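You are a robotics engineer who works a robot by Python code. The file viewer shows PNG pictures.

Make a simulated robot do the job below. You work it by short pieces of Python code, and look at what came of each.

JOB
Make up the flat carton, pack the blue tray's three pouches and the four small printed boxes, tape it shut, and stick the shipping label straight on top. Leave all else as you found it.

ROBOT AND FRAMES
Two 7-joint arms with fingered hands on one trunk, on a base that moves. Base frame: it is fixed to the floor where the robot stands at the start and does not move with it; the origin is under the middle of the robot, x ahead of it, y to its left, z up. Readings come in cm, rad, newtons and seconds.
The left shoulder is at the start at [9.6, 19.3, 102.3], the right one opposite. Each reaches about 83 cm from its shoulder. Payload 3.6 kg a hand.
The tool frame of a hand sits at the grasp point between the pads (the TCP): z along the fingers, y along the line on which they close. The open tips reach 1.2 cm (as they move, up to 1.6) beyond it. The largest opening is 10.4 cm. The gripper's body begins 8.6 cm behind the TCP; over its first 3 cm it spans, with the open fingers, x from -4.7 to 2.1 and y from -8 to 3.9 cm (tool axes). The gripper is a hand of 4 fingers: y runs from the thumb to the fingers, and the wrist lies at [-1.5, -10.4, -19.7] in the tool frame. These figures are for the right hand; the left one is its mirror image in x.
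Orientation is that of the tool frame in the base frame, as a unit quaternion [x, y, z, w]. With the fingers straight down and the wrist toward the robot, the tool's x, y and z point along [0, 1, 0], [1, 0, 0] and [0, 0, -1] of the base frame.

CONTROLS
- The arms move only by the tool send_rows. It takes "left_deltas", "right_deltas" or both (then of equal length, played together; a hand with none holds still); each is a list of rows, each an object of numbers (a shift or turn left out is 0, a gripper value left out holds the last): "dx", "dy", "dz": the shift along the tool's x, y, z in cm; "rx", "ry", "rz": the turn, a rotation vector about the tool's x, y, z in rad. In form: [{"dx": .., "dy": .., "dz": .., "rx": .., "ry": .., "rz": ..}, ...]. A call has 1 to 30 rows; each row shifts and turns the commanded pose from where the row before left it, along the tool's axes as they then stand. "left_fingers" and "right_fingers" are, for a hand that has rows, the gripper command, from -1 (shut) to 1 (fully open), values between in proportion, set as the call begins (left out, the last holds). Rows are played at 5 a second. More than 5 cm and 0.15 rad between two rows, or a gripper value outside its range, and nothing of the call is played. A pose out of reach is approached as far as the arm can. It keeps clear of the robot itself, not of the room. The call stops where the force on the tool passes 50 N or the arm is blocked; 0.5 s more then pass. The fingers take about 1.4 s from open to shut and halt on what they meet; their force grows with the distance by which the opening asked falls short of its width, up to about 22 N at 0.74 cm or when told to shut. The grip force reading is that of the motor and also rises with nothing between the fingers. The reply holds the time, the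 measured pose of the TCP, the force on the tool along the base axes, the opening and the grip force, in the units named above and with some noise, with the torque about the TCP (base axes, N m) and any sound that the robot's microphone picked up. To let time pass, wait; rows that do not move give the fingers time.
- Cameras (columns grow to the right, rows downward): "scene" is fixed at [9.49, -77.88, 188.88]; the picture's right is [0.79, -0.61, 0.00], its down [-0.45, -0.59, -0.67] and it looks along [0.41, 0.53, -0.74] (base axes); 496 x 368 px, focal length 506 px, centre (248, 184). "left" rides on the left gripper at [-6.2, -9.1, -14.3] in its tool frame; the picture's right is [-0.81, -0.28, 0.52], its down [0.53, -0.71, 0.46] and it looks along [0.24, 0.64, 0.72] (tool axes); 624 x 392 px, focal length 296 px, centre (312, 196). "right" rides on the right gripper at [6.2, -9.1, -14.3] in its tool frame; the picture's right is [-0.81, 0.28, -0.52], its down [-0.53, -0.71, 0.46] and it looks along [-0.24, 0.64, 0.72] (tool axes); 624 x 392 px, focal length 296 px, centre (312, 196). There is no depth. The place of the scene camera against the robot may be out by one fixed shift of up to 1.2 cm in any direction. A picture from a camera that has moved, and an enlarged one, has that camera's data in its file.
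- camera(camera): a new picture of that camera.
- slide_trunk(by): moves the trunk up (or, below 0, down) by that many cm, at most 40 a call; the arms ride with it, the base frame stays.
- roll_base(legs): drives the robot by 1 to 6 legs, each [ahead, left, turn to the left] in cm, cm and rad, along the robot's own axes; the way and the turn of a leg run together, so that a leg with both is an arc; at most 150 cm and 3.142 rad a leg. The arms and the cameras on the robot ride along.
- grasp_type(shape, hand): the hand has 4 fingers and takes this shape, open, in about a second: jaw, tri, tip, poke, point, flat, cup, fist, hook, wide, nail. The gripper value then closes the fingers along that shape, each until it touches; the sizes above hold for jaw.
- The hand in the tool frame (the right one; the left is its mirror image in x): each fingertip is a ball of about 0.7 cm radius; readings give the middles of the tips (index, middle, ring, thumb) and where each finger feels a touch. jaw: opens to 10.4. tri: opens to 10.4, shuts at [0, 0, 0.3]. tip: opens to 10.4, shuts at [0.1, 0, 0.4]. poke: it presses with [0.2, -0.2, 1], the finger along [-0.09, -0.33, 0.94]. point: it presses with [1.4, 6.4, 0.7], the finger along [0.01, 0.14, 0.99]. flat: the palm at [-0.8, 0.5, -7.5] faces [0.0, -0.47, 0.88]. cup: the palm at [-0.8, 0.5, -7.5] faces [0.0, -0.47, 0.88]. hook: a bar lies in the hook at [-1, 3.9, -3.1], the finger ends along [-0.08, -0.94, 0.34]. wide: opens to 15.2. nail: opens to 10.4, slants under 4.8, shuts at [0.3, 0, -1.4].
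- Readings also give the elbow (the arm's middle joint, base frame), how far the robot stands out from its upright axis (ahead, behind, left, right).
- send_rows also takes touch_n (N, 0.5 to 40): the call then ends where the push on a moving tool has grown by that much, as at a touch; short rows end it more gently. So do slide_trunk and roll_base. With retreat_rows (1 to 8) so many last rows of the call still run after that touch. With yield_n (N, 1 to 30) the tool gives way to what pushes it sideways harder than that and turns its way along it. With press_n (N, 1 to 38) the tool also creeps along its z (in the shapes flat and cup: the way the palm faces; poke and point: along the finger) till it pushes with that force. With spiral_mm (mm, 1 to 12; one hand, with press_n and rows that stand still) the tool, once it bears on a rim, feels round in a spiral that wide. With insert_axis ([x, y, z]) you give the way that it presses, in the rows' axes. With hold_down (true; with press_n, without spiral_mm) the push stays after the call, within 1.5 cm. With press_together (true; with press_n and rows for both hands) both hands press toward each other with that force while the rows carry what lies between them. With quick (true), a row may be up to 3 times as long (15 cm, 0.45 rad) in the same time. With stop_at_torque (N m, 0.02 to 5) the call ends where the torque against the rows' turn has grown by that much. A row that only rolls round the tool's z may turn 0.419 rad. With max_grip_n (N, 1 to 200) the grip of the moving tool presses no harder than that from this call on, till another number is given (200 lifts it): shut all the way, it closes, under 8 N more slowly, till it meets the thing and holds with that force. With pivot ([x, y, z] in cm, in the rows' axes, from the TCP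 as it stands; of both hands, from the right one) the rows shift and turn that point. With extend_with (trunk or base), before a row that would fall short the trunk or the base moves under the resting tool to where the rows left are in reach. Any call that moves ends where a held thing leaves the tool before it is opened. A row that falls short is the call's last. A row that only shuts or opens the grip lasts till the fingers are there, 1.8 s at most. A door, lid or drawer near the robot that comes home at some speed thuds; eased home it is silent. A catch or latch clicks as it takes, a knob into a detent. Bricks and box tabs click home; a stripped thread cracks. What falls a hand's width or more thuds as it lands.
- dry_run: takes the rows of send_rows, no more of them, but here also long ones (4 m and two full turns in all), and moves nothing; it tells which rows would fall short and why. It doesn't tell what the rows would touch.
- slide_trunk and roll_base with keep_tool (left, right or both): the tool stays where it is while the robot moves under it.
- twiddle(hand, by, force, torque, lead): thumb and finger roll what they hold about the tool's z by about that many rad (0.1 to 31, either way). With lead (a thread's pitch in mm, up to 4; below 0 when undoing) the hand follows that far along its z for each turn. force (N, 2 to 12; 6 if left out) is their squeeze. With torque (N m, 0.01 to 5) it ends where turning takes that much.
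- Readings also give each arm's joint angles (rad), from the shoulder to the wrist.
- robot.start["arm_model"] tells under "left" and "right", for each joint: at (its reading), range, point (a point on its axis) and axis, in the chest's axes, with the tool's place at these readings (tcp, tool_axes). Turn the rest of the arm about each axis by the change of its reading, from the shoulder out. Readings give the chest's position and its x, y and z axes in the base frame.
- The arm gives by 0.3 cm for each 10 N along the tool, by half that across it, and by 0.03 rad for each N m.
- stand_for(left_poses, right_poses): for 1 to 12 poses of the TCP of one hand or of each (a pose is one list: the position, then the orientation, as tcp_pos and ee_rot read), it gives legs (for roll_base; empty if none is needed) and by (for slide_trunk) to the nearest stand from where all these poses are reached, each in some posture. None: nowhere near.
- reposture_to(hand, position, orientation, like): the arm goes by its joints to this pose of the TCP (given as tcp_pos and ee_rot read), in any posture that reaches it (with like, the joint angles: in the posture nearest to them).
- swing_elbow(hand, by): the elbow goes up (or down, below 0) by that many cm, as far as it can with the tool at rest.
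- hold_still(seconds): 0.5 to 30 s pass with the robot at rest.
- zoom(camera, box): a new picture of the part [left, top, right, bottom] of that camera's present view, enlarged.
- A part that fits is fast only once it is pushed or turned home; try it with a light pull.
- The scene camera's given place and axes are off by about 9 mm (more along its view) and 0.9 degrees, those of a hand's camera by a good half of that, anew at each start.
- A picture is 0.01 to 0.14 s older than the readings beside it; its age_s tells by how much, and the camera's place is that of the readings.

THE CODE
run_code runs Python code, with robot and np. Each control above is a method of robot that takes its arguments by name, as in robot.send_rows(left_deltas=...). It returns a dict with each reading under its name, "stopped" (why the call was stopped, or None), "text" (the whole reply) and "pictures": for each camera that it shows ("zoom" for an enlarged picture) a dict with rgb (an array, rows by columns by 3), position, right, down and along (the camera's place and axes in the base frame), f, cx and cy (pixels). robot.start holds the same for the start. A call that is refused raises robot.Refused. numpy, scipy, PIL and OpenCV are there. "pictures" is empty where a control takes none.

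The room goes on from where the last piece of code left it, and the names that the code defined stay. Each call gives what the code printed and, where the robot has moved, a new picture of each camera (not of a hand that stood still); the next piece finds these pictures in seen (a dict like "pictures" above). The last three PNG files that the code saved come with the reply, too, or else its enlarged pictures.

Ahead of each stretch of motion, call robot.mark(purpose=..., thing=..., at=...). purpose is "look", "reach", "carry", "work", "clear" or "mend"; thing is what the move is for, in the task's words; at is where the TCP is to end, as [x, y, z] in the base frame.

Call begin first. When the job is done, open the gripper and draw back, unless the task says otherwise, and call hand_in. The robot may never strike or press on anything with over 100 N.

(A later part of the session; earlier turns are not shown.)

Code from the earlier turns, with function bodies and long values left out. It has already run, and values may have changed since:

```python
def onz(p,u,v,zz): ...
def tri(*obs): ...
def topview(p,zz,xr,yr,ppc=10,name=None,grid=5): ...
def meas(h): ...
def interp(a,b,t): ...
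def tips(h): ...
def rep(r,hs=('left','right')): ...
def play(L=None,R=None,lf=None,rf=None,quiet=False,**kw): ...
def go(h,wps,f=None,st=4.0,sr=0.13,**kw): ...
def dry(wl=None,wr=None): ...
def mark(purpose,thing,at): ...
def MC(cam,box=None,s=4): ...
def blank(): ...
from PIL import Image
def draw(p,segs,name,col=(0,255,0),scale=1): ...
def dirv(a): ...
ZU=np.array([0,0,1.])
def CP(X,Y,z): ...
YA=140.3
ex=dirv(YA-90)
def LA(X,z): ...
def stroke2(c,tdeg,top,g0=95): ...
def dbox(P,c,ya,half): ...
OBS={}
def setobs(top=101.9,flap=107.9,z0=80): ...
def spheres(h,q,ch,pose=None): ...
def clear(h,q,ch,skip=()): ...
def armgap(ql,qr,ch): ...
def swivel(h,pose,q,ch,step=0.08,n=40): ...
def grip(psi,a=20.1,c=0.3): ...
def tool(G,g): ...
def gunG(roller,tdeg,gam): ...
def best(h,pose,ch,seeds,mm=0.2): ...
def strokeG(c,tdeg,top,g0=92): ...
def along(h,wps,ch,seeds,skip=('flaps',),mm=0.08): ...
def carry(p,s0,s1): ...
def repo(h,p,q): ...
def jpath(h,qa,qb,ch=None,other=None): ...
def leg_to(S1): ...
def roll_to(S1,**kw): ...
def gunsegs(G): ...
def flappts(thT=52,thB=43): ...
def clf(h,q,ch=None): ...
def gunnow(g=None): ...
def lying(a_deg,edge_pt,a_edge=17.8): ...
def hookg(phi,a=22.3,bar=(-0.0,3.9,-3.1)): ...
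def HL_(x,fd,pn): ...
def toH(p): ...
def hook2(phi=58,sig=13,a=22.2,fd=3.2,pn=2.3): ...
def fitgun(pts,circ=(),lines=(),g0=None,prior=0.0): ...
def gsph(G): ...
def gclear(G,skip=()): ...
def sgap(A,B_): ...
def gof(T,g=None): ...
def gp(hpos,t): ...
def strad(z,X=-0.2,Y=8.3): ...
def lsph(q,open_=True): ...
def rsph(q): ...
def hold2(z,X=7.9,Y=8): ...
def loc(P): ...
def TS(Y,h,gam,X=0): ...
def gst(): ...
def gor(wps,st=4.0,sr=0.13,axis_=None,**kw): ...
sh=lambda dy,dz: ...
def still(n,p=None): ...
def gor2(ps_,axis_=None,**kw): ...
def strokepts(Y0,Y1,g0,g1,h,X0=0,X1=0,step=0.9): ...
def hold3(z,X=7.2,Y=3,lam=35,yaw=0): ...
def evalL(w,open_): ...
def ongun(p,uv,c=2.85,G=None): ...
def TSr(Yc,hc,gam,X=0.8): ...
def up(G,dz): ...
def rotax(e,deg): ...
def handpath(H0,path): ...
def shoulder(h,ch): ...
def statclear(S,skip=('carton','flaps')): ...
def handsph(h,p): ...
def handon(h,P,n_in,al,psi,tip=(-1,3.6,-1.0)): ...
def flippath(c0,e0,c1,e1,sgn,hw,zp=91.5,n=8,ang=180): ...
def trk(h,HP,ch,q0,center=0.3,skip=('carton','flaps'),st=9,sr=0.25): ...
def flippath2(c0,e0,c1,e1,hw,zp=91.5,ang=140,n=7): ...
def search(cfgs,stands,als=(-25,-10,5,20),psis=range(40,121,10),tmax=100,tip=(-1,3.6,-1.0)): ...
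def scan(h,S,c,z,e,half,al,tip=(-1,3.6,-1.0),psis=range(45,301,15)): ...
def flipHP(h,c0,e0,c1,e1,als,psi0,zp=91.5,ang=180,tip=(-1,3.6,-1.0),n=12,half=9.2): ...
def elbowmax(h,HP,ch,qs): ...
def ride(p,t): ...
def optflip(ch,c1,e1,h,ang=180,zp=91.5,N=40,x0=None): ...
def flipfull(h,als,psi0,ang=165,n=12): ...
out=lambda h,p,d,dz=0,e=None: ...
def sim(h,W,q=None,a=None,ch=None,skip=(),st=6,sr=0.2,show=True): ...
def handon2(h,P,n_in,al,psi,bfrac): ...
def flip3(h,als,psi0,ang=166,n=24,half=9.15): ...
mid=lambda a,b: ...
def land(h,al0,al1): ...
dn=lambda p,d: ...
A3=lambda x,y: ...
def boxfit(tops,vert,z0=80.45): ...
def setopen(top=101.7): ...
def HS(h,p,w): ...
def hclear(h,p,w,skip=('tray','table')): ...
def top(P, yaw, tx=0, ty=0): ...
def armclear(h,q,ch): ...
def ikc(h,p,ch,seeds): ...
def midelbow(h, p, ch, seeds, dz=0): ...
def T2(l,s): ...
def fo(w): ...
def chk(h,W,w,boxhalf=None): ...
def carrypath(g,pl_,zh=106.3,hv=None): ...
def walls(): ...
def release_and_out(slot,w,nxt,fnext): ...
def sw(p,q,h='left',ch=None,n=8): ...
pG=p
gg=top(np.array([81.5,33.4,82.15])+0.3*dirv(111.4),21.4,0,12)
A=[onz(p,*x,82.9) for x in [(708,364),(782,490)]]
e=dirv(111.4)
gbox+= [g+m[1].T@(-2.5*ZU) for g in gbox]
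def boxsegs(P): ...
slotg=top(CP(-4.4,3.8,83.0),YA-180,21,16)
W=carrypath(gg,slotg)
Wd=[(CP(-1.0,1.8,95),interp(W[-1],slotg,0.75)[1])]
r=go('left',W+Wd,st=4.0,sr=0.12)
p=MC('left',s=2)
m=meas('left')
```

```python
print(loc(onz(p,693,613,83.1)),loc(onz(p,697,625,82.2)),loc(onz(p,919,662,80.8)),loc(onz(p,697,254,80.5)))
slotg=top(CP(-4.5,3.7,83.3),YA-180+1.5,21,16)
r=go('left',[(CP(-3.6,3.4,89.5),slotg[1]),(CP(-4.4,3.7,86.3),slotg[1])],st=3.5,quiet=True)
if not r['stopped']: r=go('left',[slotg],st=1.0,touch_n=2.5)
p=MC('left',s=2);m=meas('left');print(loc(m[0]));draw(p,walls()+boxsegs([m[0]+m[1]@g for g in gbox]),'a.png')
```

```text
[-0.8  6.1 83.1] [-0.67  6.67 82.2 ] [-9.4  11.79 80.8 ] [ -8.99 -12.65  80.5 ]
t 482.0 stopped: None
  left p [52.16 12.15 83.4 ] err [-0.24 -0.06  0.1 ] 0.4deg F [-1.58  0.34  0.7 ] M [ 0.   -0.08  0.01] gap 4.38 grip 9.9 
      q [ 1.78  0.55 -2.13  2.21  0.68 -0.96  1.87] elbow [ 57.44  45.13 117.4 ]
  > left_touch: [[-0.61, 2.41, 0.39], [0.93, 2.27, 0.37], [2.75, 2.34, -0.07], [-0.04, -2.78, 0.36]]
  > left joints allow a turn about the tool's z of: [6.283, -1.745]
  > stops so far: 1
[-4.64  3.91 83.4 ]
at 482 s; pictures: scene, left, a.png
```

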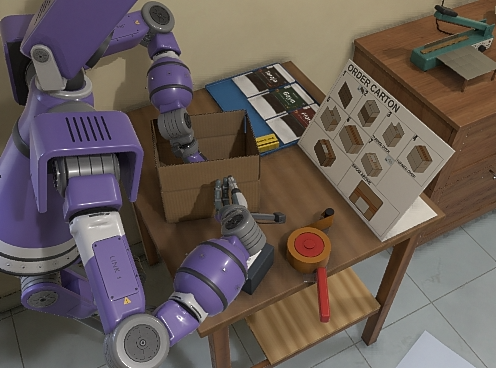

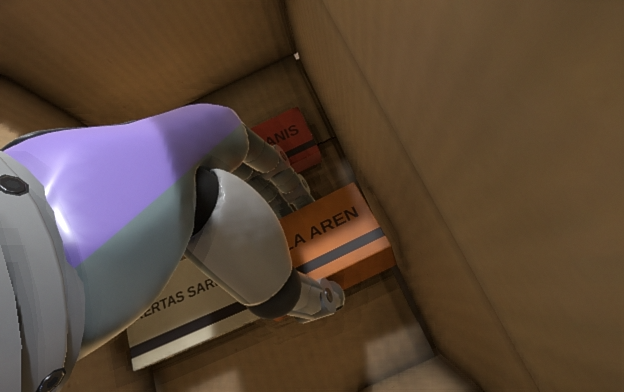

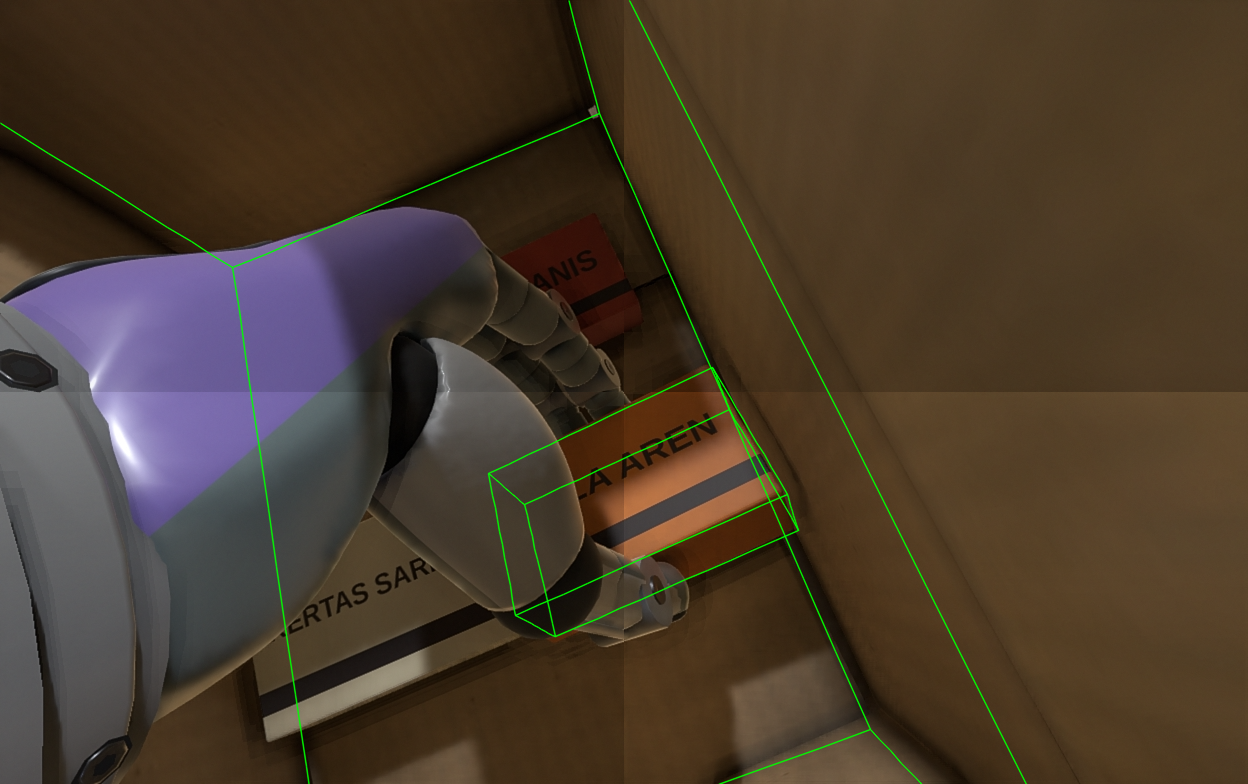

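```python
p_in=release_and_out(slotg,4.7,None,None)
rep(r,['left'])
draw(p_in,walls(),'b.png',scale=2)
yj=-97.6
cj=np.array([80.58,23.67,0])
gj=top(cj-0.5*dirv(yj+90)-0.4*dirv(yj)+[0,0,83.0],yj,0,-5)
gj2=(gj[0]-1.2*dirv(yj)+[0,0,-0.85],gj[1])
hv=(CP(1.6,-1.0,105.0),top((0,0,0),YA-180-8,12,0)[1])
W=[hv,(np.array([69,17,106.0]),interp(hv,gj,0.35)[1]),(np.array([78,22,101]),interp(hv,gj,0.9)[1]),(gj[0]+[0,0,5],gj[1])]
chk('left',W+[gj,gj2],5.7);d=dry(W+[gj,gj2])
```

```text
t 482.0 stopped: None
  left p [57.69 17.   97.37] err [-0.07  0.04  0.37] 0.2deg F [0.66 0.31 0.  ] M [ 0.01 -0.02 -0.01] gap 6.37 grip 0.1 
      q [ 2.21  0.76 -2.05  2.37  1.13 -1.01  1.57] elbow [ 54.3   50.73 128.68]
  > left_touch: [[-0.61, 2.41, 0.39], [0.93, 2.27, 0.37], [2.75, 2.34, -0.07], [-0.04, -2.78, 0.36]]
  > left joints allow a turn about the tool's z of: [6.283, -1.745]
  > stops so far: 1
   [ 59.  16. 105.] m 0.14 arm (5.5, 'wall') hand (3.4, 'wL', 7) load 99.0 [55.0, 49.0, 126.0]
   [ 69.  17. 106.] m 0.25 arm (5.3, 'wall') hand (2.6, 'wF', 6) load 99.0 [54.0, 51.0, 125.0]
   [ 78  22 101] m 0.62 arm (4.7, 'wall') hand (2.0, 'wF', 0) load 99.0 [55.0, 50.0, 122.0]
   [80. 24. 88.] m 0.76 arm (7.1, 'wall') hand (3.7, 'wF', 2) load 99.0 [56.0, 46.0, 116.0]
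   [80. 24. 83.] m 0.77 arm (11.8, 'wall') hand (4.7, 'wF', 2) load 99.0 [56.0, 45.0, 113.0]
   [80. 25. 82.] m 0.68 arm (11.9, 'wall') hand (5.2, 'wF', 2) load 99.0 [56.0, 44.0, 113.0]
every row is in reach
left fingertips at the last pose, as now bent (base frame): [[81.5, 8.1, 81.7], [83.1, 7.5, 81.8], [84.6, 7.0, 82.3], [84.3, 15.3, 81.8]]
at 485 s; pictures: scene, left, b.png
```

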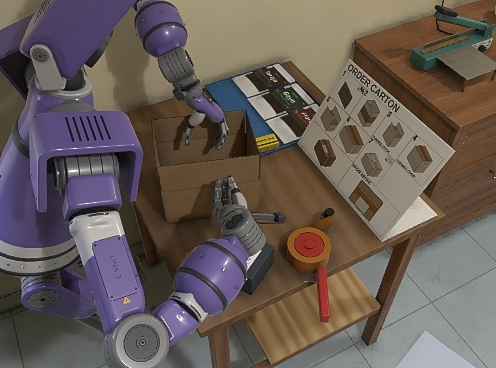

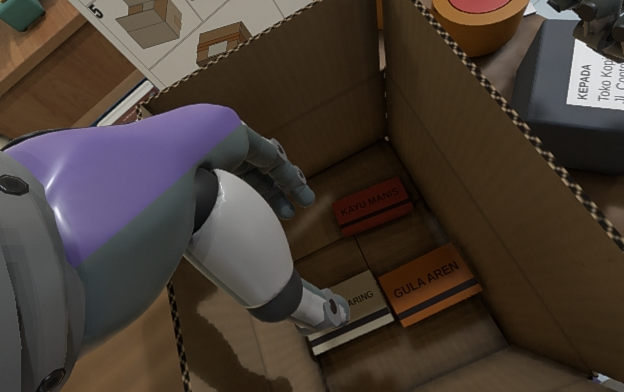

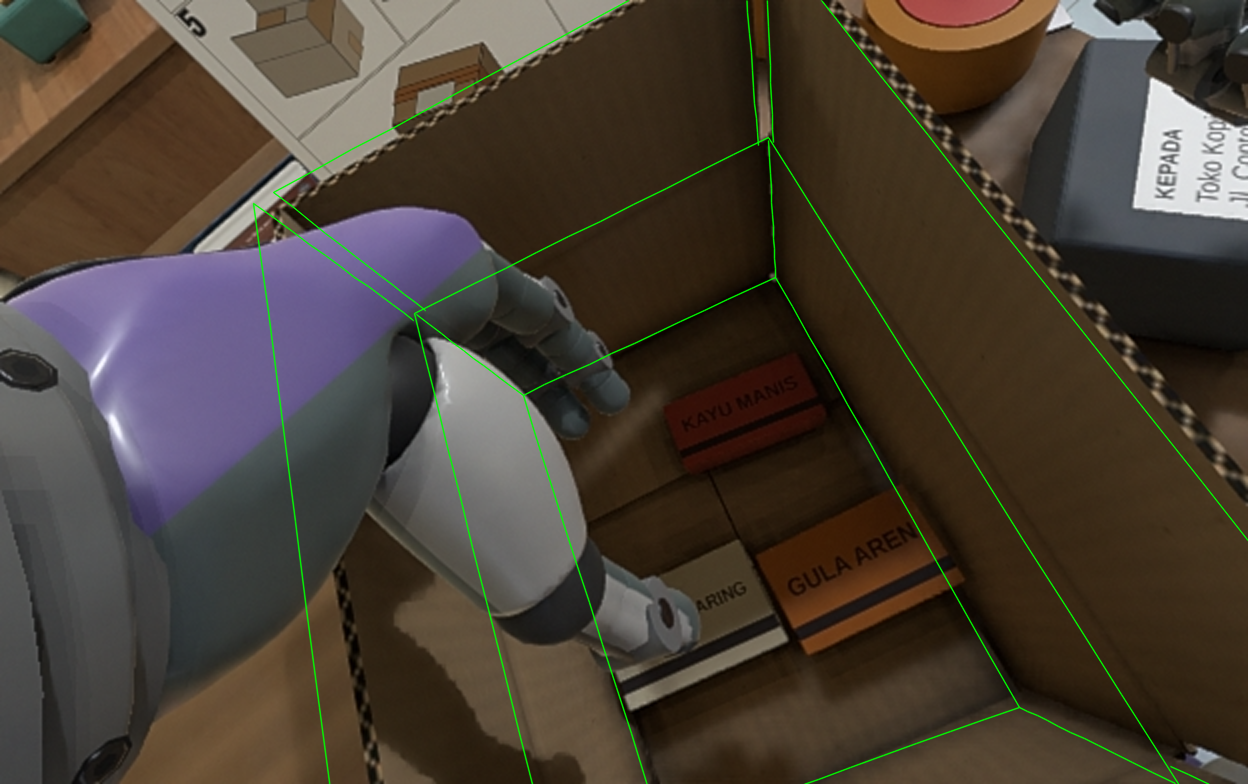

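```python
p2=dict(p_in);p2['f']*=2;p2['cx']*=2;p2['cy']*=2
for nm,(u,v,z) in dict(kayu_fl=(664,406,83.3),kayu_fr=(796,354,83.3),kayu_nl=(687,462,83.3),kert_fr=(737,540,83.1),gula_fl=(756,553,83.3),gula_nl=(808,653,83.3),gula_nr=(964,577,83.3),topF2=(310,192,101.35),topL=(340,570,101.7)).items():
    print(nm,loc(onz(p2,u,v,z)))
mark('reach','Permen Jahe box',gj2[0])
r=go('left',W,f=fo(5.7),st=4,sr=0.13)
p=MC('left',s=2);Image.fromarray(p['rgb']).save('a.png');print(tips('left'))
```

```text
kayu_fl [ 0.42 -6.7  83.3 ]
kayu_fr [-7.28 -6.32 83.3 ]
kayu_nl [ 0.46 -3.24 83.3 ]
kert_fr [-0.32  1.46 83.1 ]
gula_fl [-0.94  2.4  83.3 ]
gula_nl [-1.25  7.35 83.3 ]
gula_nr [-9.07  6.75 83.3 ]
topF2 [  7.2  -11.94 101.35]
topL [  7.99   0.57 101.7 ]
t 489.2 stopped: None
  left p [79.93 24.01 87.78] err [-0.21 -0.13 -0.22] 0.3deg F [-0.58  0.41  0.8 ] M [-0.01  0.02 -0.02] gap 5.67 grip 0.0 
      q [ 1.71  0.62 -1.69  1.09  2.18 -1.   -1.46] elbow [ 56.38  46.77 116.4 ]
  > left joints allow a turn about the tool's z of: [0.698, -0.524]
  > stops so far: 1
[[78.88 20.61 87.37]
 [80.51 20.31 87.5 ]
 [82.23 20.02 87.94]
 [80.5  27.62 87.45]]
at 489 s; pictures: scene, left, a.png
```

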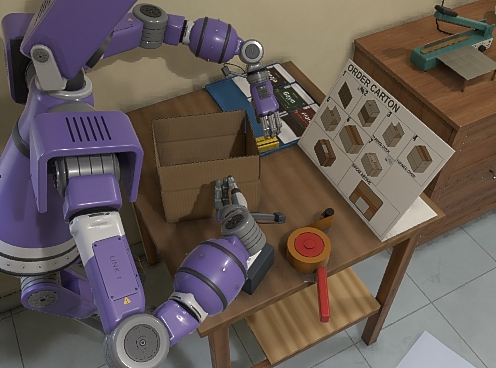

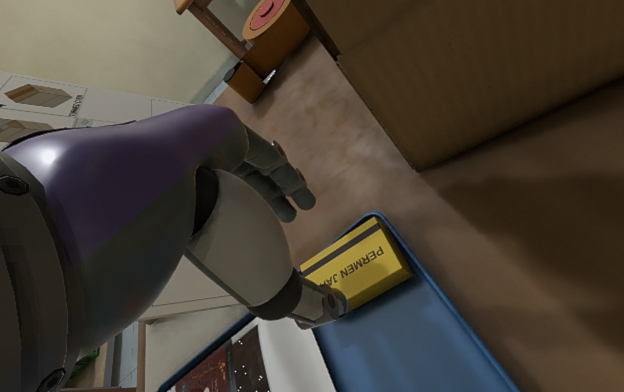

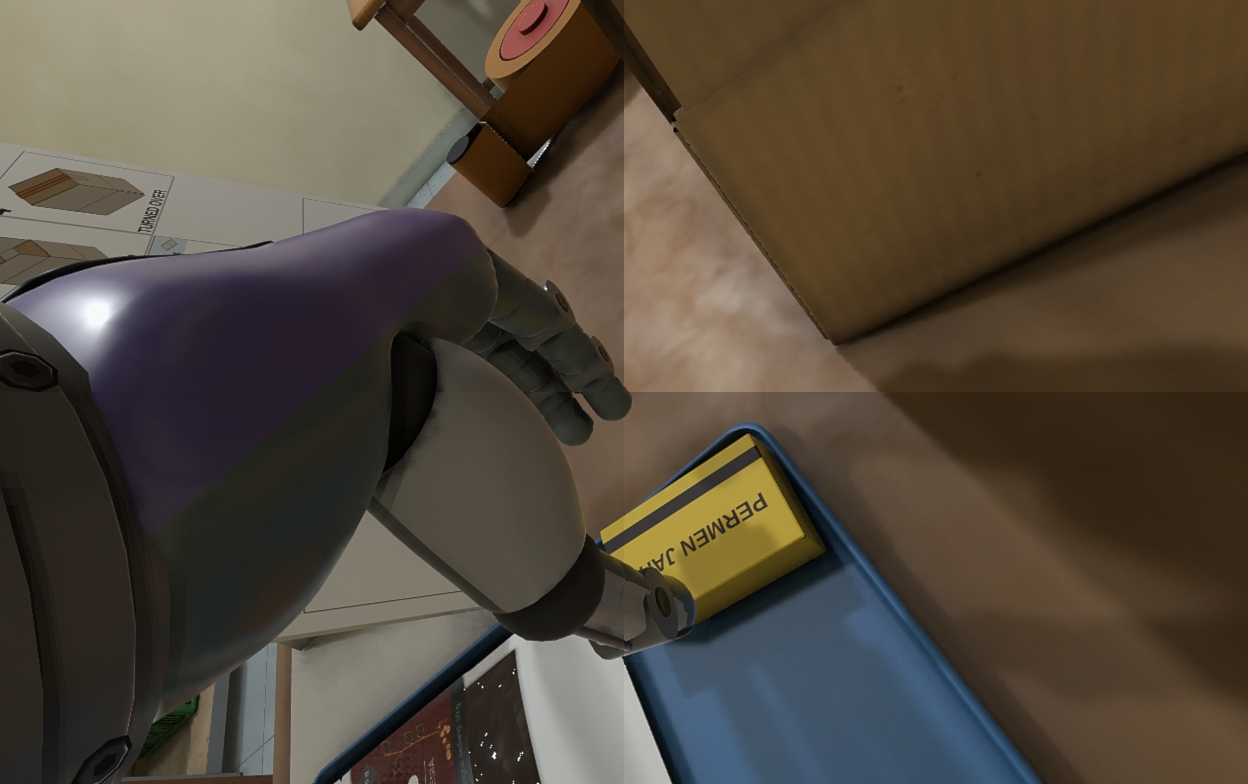

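```python
for a,b in [((1139,678),(749,434)),((1084,401),(600,532)),((933,655),(806,535))]:
    print(tri((pG,*a),(p,*b)),onz(p,*b,82.7))
print('carton FL',loc(onz(p,836,344,80.2)),loc(onz(p,1245,160,80.2)),loc(onz(p,676,112,92.4)))
print('rim',onz(p,748,425,81.8),onz(p,690,463,81.8),onz(p,470,660,81.8))
```

```text
(array([76.47, 21.97, 82.71]), [0.12, 0.12]) [76.35 21.96 82.7 ]
(array([83.79, 20.98, 82.78]), [0.14, 0.14]) [83.67 20.95 82.7 ]
(array([77.01, 26.34, 82.8 ]), [0.16, 0.16]) [76.87 26.3  82.7 ]
carton FL [  9.14 -11.74  80.2 ] [ 9.23  1.51 80.2 ] [  8.16 -11.78  92.4 ]
rim [76.28 21.03 81.8 ] [79.11 20.62 81.8 ] [92.81 21.01 81.8 ]
at 489 s; pictures: none, as the robot has not moved
```

```python
gja=(gj[0]+[-0.15,-0.2,-0.05],gj[1])
gj2=(gja[0]-1.5*dirv(yj)+[0.2,0,-0.8],gj[1])
r=go('left',[(gja[0]+[0,0,1.6],gj[1])],st=3.5,quiet=True)
r=go('left',[gja,(gja[0]-1.3*dirv(yj)+[0.1,0,-0.2],gj[1]),gj2],st=1.0,touch_n=3)
print(tips('left'))
if not r['stopped']:
    r=play(L=[gj2],lf=-1,max_grip_n=10)
p=MC('left',s=2);Image.fromarray(p['rgb']).save('a.png')
```

```text
t 491.9 stopped: None
  left p [80.21 25.32 82.04] err [-0.18 -0.1  -0.11] 0.3deg F [-0.05 -0.31 -0.4 ] M [-0.02  0.01  0.  ] gap 5.68 grip 0.0 
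      q [ 1.58  0.55 -1.62  0.89  2.18 -1.01 -1.62] elbow [ 56.28  44.72 112.83]
  > left joints allow a turn about the tool's z of: [0.349, -0.698]
  > stops so far: 1
[[79.12 21.81 81.55]
 [80.8  21.62 81.76]
 [82.51 21.33 82.2 ]
 [80.79 28.94 81.71]]
t 493.4 stopped: None
  left p [80.21 25.34 82.01] err [-0.18 -0.08 -0.14] 0.2deg F [ 1.04 -0.13 -0.8 ] M [-0.04 -0.03  0.03] gap 3.88 grip 10.3 
      q [ 1.58  0.55 -1.62  0.89  2.18 -1.01 -1.62] elbow [ 56.28  44.72 112.83]
  > left_mean force: [-0.03, -0.26, -0.04]
  > left_touch: [[-0.58, 2.23, 0.45], [1.07, 2.06, 0.42], [2.8, 2.1, -0.04], [-0.1, -2.32, 0.32]]
  > right_mean force: [0.02, -0.01, 0.1]
  > left joints allow a turn about the tool's z of: [0.349, -0.698]
  > stops so far: 1
at 493 s; pictures: scene, left, a.png
```

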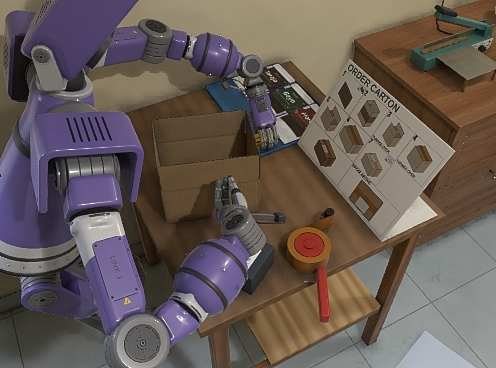

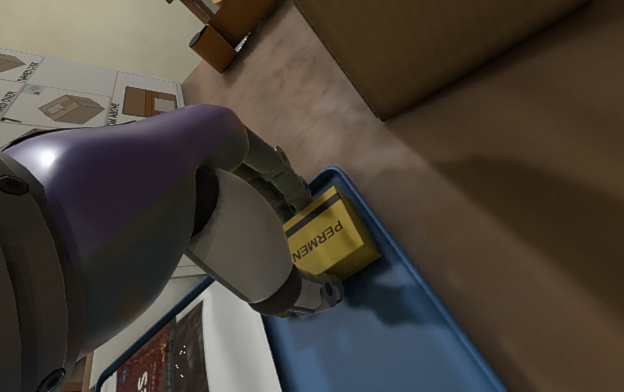

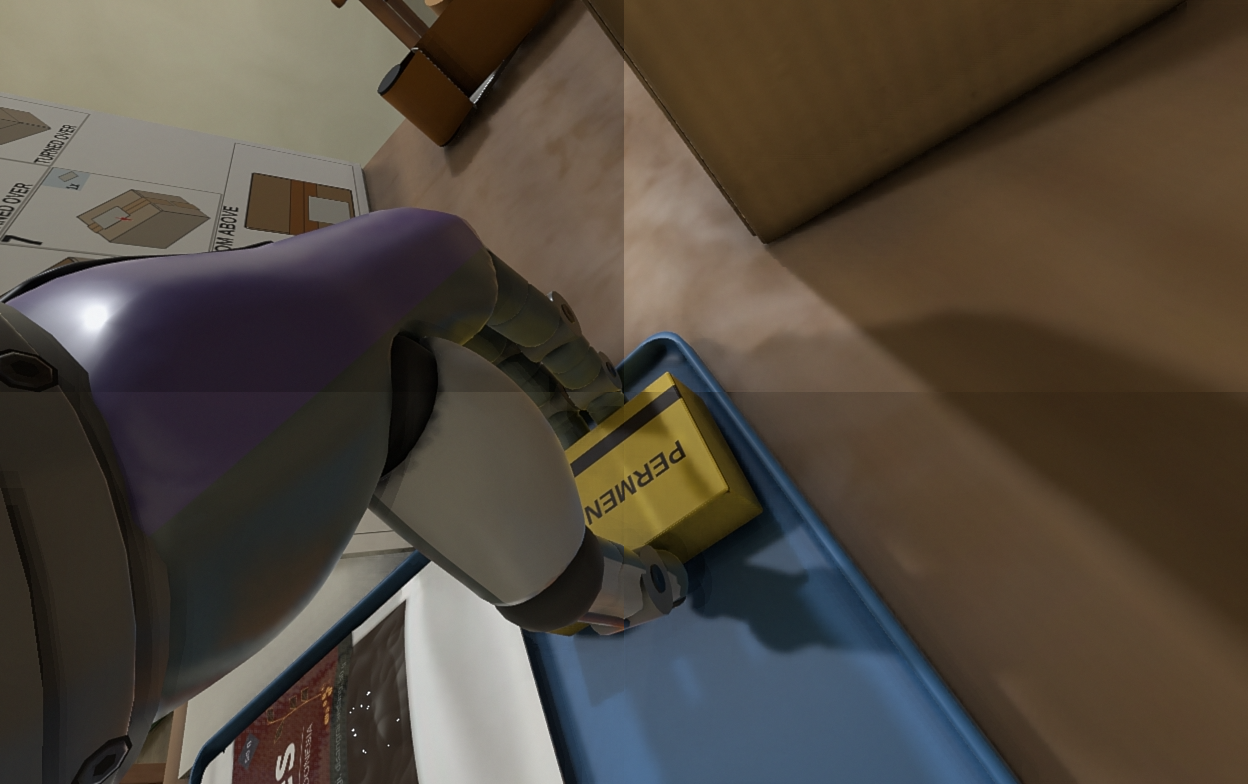

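```python
m=meas('left')
A=[onz(p,*x,82.7) for x in [(668,372),(729,491)]];print(A,[m[1].T@(a-m[0]) for a in A])
e=dirv(yj+90);jbox=[m[1].T@(a-m[0]) for a in [A[0],A[1],A[1]+7.45*e,A[0]+7.45*e]];jbox+= [g+m[1].T@(-2.3*ZU) for g in jbox]
OBS['wL']=(CP(8.5,0.5,90.85),YA,(12.9,.2,10.85));OBS['wF']=(CP(0,-12.2,90.85),YA,(.2,9.2,10.85))
for X,ty in[(4.0,-8),(4.0,-11)]:
    slotj=top(CP(X,-3.5,83.2),YA-180,14,ty)
    print(np.array([loc(slotj[0]+slotj[1]@g) for g in jbox]),hclear('left',slotj,4.4),hclear('left',slotj,5.8));sw(slotj,np.array([1.9,.6,-2.0,2.1,1.0,-1,1.6]),n=5)
hv=(CP(1.2,-1.5,105),top((0,0,0),YA-180,10,-4)[1])
W=[(gj2[0]+[0.3,0,4.5],gj2[1]),(np.array([80,22.5,102.5]),interp(gj2,hv,0.15)[1]),(np.array([69,17,106.6]),interp(gj2,hv,0.7)[1]),hv]
Wd=[(CP(2.2,-2.5,96),interp(hv,slotj,0.7)[1]),(slotj[0]+[0,0,3],slotj[1]),slotj]
chk('left',W+Wd,4.4,(4.2,2.2,1.7));d=dry(W+Wd);blank()
```

```text
[array([76.58, 23.73, 82.7 ]), array([77.03, 28.1 , 82.7 ])] [array([-3.32,  2.07, -0.98]), array([-3.44, -2.32, -0.98])]
[[ 0.58 -5.64 83.19]
 [ 0.46 -1.37 84.24]
 [ 7.9  -1.48 84.63]
 [ 8.02 -5.74 83.59]
 [ 0.71 -5.09 80.96]
 [ 0.59 -0.82 82.01]
 [ 8.02 -0.93 82.4 ]
 [ 8.15 -5.19 81.36]] (0.7, 'wL', 6) (0.7, 'wL', 6)
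    (np.float64(97.0), np.float64(43.0), 0.31, (-5.3, 'wL'))
    (np.float64(100.0), np.float64(45.0), 0.35, (-4.1, 'wL'))
    (np.float64(102.0), np.float64(46.0), 0.4, (-3.0, 'wL'))
    (np.float64(104.0), np.float64(47.0), 0.46, (-2.1, 'wL'))
    (np.float64(107.0), np.float64(47.0), 0.46, (-1.2, 'wL'))
    (np.float64(110.0), np.float64(47.0), 0.46, (-0.5, 'wL'))
    (np.float64(112.0), np.float64(46.0), 0.46, (0.1, 'wL'))
    (np.float64(115.0), np.float64(45.0), 0.46, (0.6, 'wL'))
    (np.float64(118.0), np.float64(44.0), 0.46, (1.2, 'wL'))
    (np.float64(121.0), np.float64(42.0), 0.35, (1.6, 'wL'))
    (np.float64(124.0), np.float64(40.0), 0.2, (1.6, 'wL'))
[[ 0.56 -5.59 83.02]
 [ 0.44 -1.33 84.05]
 [ 7.85 -1.53 84.83]
 [ 7.97 -5.79 83.79]
 [ 0.81 -5.04 80.8 ]
 [ 0.68 -0.78 81.83]
 [ 8.09 -0.98 82.61]
 [ 8.21 -5.24 81.57]] (0.8, 'wL', 6) (0.8, 'wL', 6)
    (np.float64(97.0), np.float64(42.0), 0.28, (-5.5, 'wL'))
    (np.float64(100.0), np.float64(44.0), 0.32, (-4.6, 'wL'))
    (np.float64(102.0), np.float64(45.0), 0.36, (-3.6, 'wL'))
    (np.float64(105.0), np.float64(46.0), 0.41, (-2.6, 'wL'))
    (np.float64(107.0), np.float64(46.0), 0.47, (-1.6, 'wL'))
    (np.float64(110.0), np.float64(46.0), 0.47, (-0.7, 'wL'))
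    (np.float64(113.0), np.float64(45.0), 0.47, (0.2, 'wL'))
    (np.float64(116.0), np.float64(44.0), 0.47, (0.8, 'wL'))
    (np.float64(119.0), np.float64(43.0), 0.46, (1.5, 'wL'))
    (np.float64(122.0), np.float64(41.0), 0.31, (2.2, 'wL'))
    (np.float64(125.0), np.float64(38.0), 0.17, (2.5, 'wL'))
   [81. 25. 87.] m 0.75 arm (10.0, 'wall') hand (6.2, 'wF', 2) load 5.9 [56.0, 46.0, 115.0]
   [ 80.  22. 102.] m 0.77 arm (7.0, 'wall') hand (5.9, 'wF', 2) load 3.9 [56.0, 49.0, 123.0]
   [ 69.  17. 107.] m 0.46 arm (4.6, 'wall') hand (3.2, 'wF', 0) load 1.0 [55.0, 50.0, 125.0]
   [ 59.  16. 105.] m 0.14 arm (6.4, 'wall') hand (3.3, 'wF', 6) load 2.6 [57.0, 47.0, 126.0]
   [61. 16. 96.] m 0.17 arm (10.0, 'wall') hand (2.6, 'wL', 6) load 1.7 [58.0, 45.0, 122.0]
   [62. 18. 86.] m 0.28 arm (3.3, 'wL') hand (0.8, 'wL', 6) load -0.1 [57.0, 45.0, 116.0]
   [62. 18. 83.] m 0.47 arm (0.4, 'wL') hand (0.8, 'wL', 6) load -0.1 [56.0, 45.0, 113.0]
every row is in reach
left fingertips at the last pose, as now bent (base frame): [[65.8, 5.4, 82.0], [66.7, 6.8, 82.4], [67.6, 8.2, 83.1], [61.4, 8.5, 83.6]]
at 493 s; pictures: scene, x.png
```

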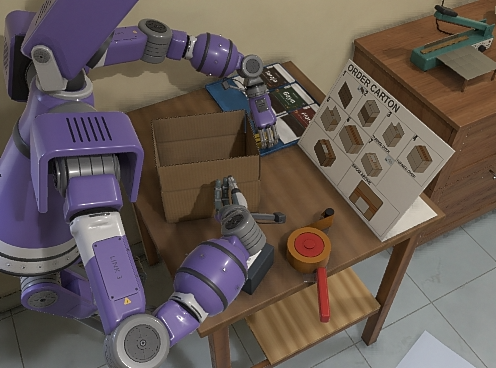

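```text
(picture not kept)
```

```python
slotj=top(CP(4.2,-3.5,83.3),YA-180,15,-11)
W[2]=(np.array([69,17,107.3]),W[2][1]);W[1]=(np.array([80,22.5,103.5]),W[1][1])
Wd=[(CP(2.4,-2.5,95),interp(hv,slotj,0.8)[1])]
mark('carry','Permen Jahe box',slotj[0])
r=go('left',W+Wd,st=4.0,sr=0.12)
p=MC('left',s=2);m=meas('left');draw(p,walls()+boxsegs([m[0]+m[1]@g for g in jbox])+boxsegs([slotj[0]+slotj[1]@g for g in jbox]),'a.png')
```

```text
t 498.1 stopped: None
  left p [60.61 16.67 94.8 ] err [ 0.01  0.11 -0.2 ] 0.3deg F [-0.1  -0.02 -0.1 ] M [-0.03  0.04  0.  ] gap 3.84 grip 9.7 
      q [ 2.28  0.42 -2.17  2.25  1.08 -1.17  1.6 ] elbow [ 58.25  41.03 131.59]
  > left_touch: [[-0.63, 2.22, 0.38], [1.05, 2.11, 0.44], [2.71, 2.01, -0.06], [0.02, -2.34, 0.34]]
  > left joints allow a turn about the tool's z of: [4.014, -2.094]
  > stops so far: 1
at 498 s; pictures: scene, left, a.png
```

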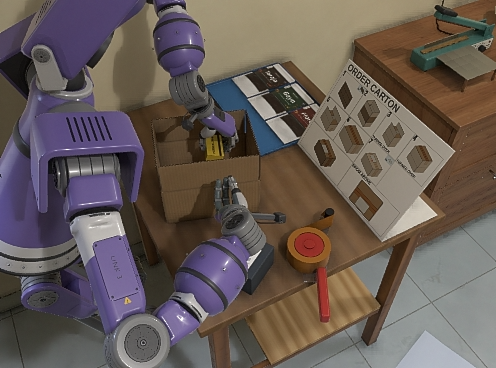

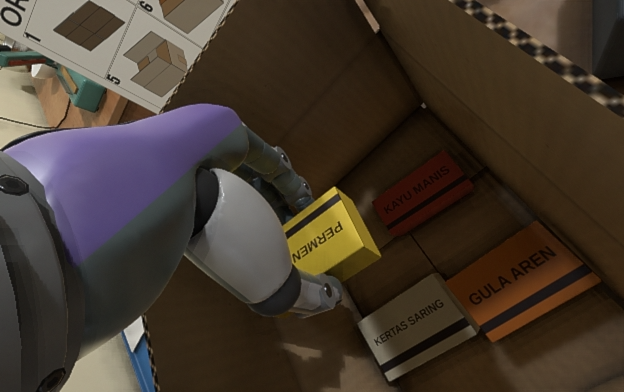

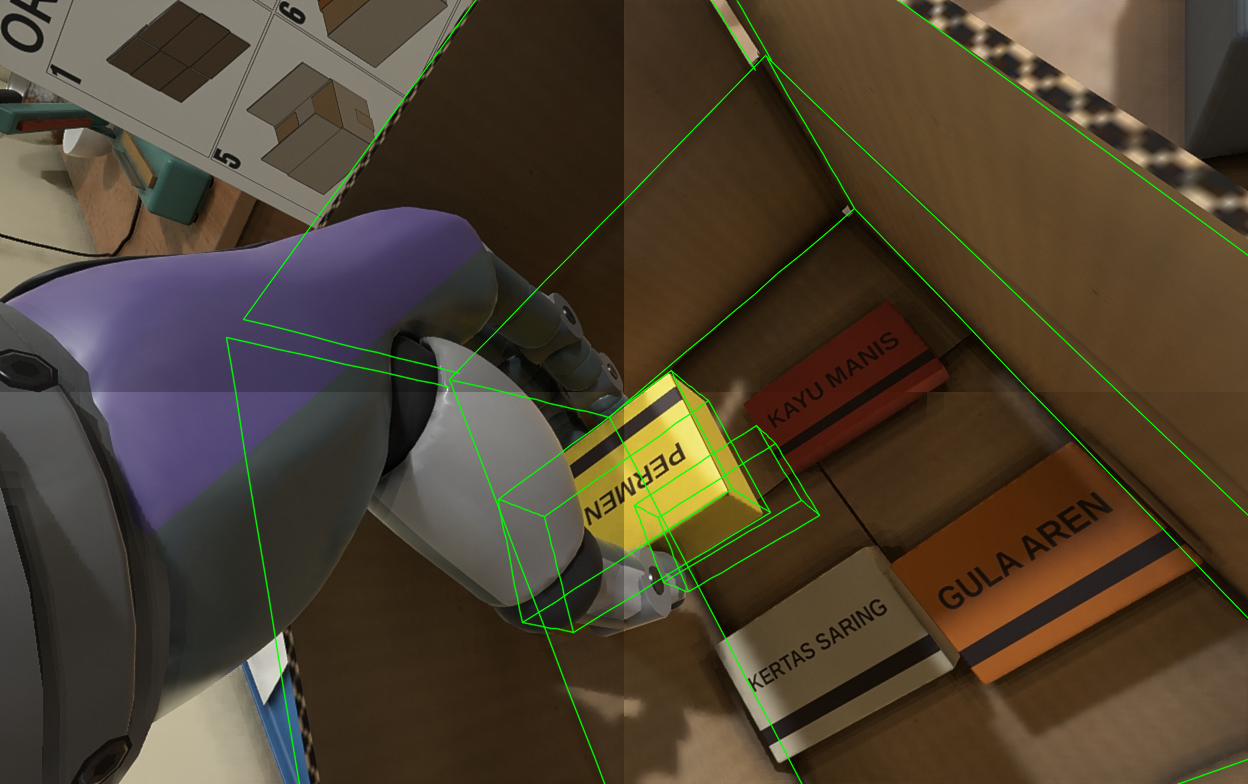

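```python
print(loc(onz(p,745,404,83.3)),loc(onz(p,783,467,83.3)),loc(onz(p,716,645,83.1)),loc(onz(p,864,546,83.1)))
slotj=top(CP(4.4,-3.3,83.2),YA-180,15,-11)
r=go('left',[(CP(3.8,-3.1,89.5),slotj[1]),(CP(4.35,-3.3,86.3),slotj[1])],st=3.5,quiet=True)
if not r['stopped']: r=go('left',[slotj],st=1.0,touch_n=2.5)
p=MC('left',s=2);m=meas('left');print(loc(m[0]));draw(p,walls()+boxsegs([m[0]+m[1]@g for g in jbox]),'a.png')
```

```text
[ 0.58 -6.68 83.3 ] [ 0.73 -3.15 83.3 ] [ 8.07  1.78 83.1 ] [-0.23  1.41 83.1 ]
t 501.1 stopped: None
  left p [61.85 18.15 83.18] err [-0.19 -0.02 -0.02] 0.2deg F [ 0.51 -0.02 -0.6 ] M [-0.02 -0.   -0.02] gap 3.85 grip 9.5 
      q [ 1.93  0.43 -2.22  2.04  0.78 -1.16  1.58] elbow [ 59.12  41.47 121.35]
  > left_touch: [[-0.56, 2.08, 0.37], [0.99, 2.04, 0.4], [2.66, 2.11, -0.01], [-0.12, -2.4, 0.31]]
  > left joints allow a turn about the tool's z of: [0.698, -1.92]
  > stops so far: 1
[ 4.32 -3.13 83.18]
at 501 s; pictures: scene, left, a.png
```

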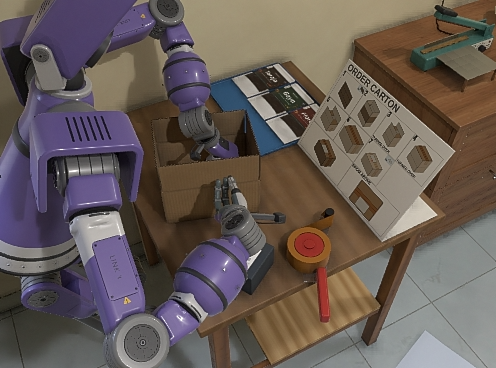

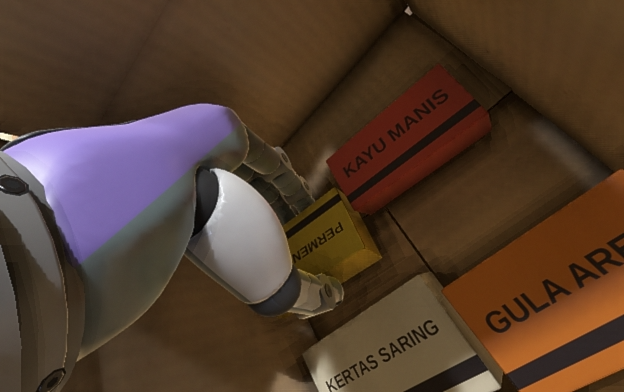

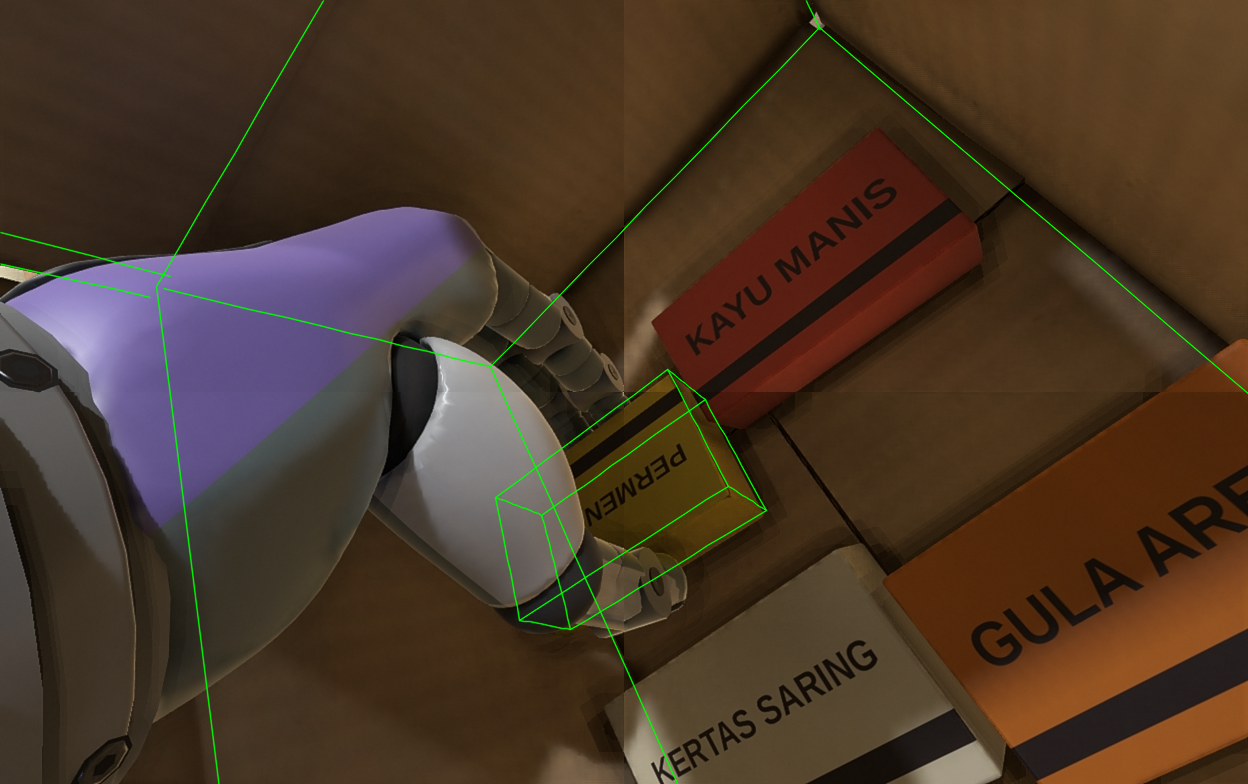

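```python
mark('clear','carton',CP(1.5,-1,98))
r=play(L=[slotj],lf=fo(5.6),quiet=True)
r=go('left',[(slotj[0]+[0,0,3]-0.3*ex,slotj[1]),(CP(1.5,-1,98),top((0,0,0),YA-180,12,-3)[1])],st=4)
p_in=MC('left',s=2);draw(p_in,walls(),'a.png')
pS=MC('scene',[190,50,330,170],4);topview(pS,81.3,(72,110),(15,63),ppc=22,name='b.png')
```

```text
t 503.9 stopped: None
  left p [58.49 15.95 98.02] err [-0.39 -0.29  0.02] 0.3deg F [-1.15 -0.4  -0.1 ] M [ 0.   -0.02 -0.03] gap 5.68 grip 0.0 
      q [ 2.23  0.57 -2.    2.38  1.08 -1.25  1.62] elbow [ 57.22  45.41 129.83]
  > left joints allow a turn about the tool's z of: [4.189, -2.269]
  > stops so far: 1
at 504 s; pictures: scene, left, a.png, b.png
```

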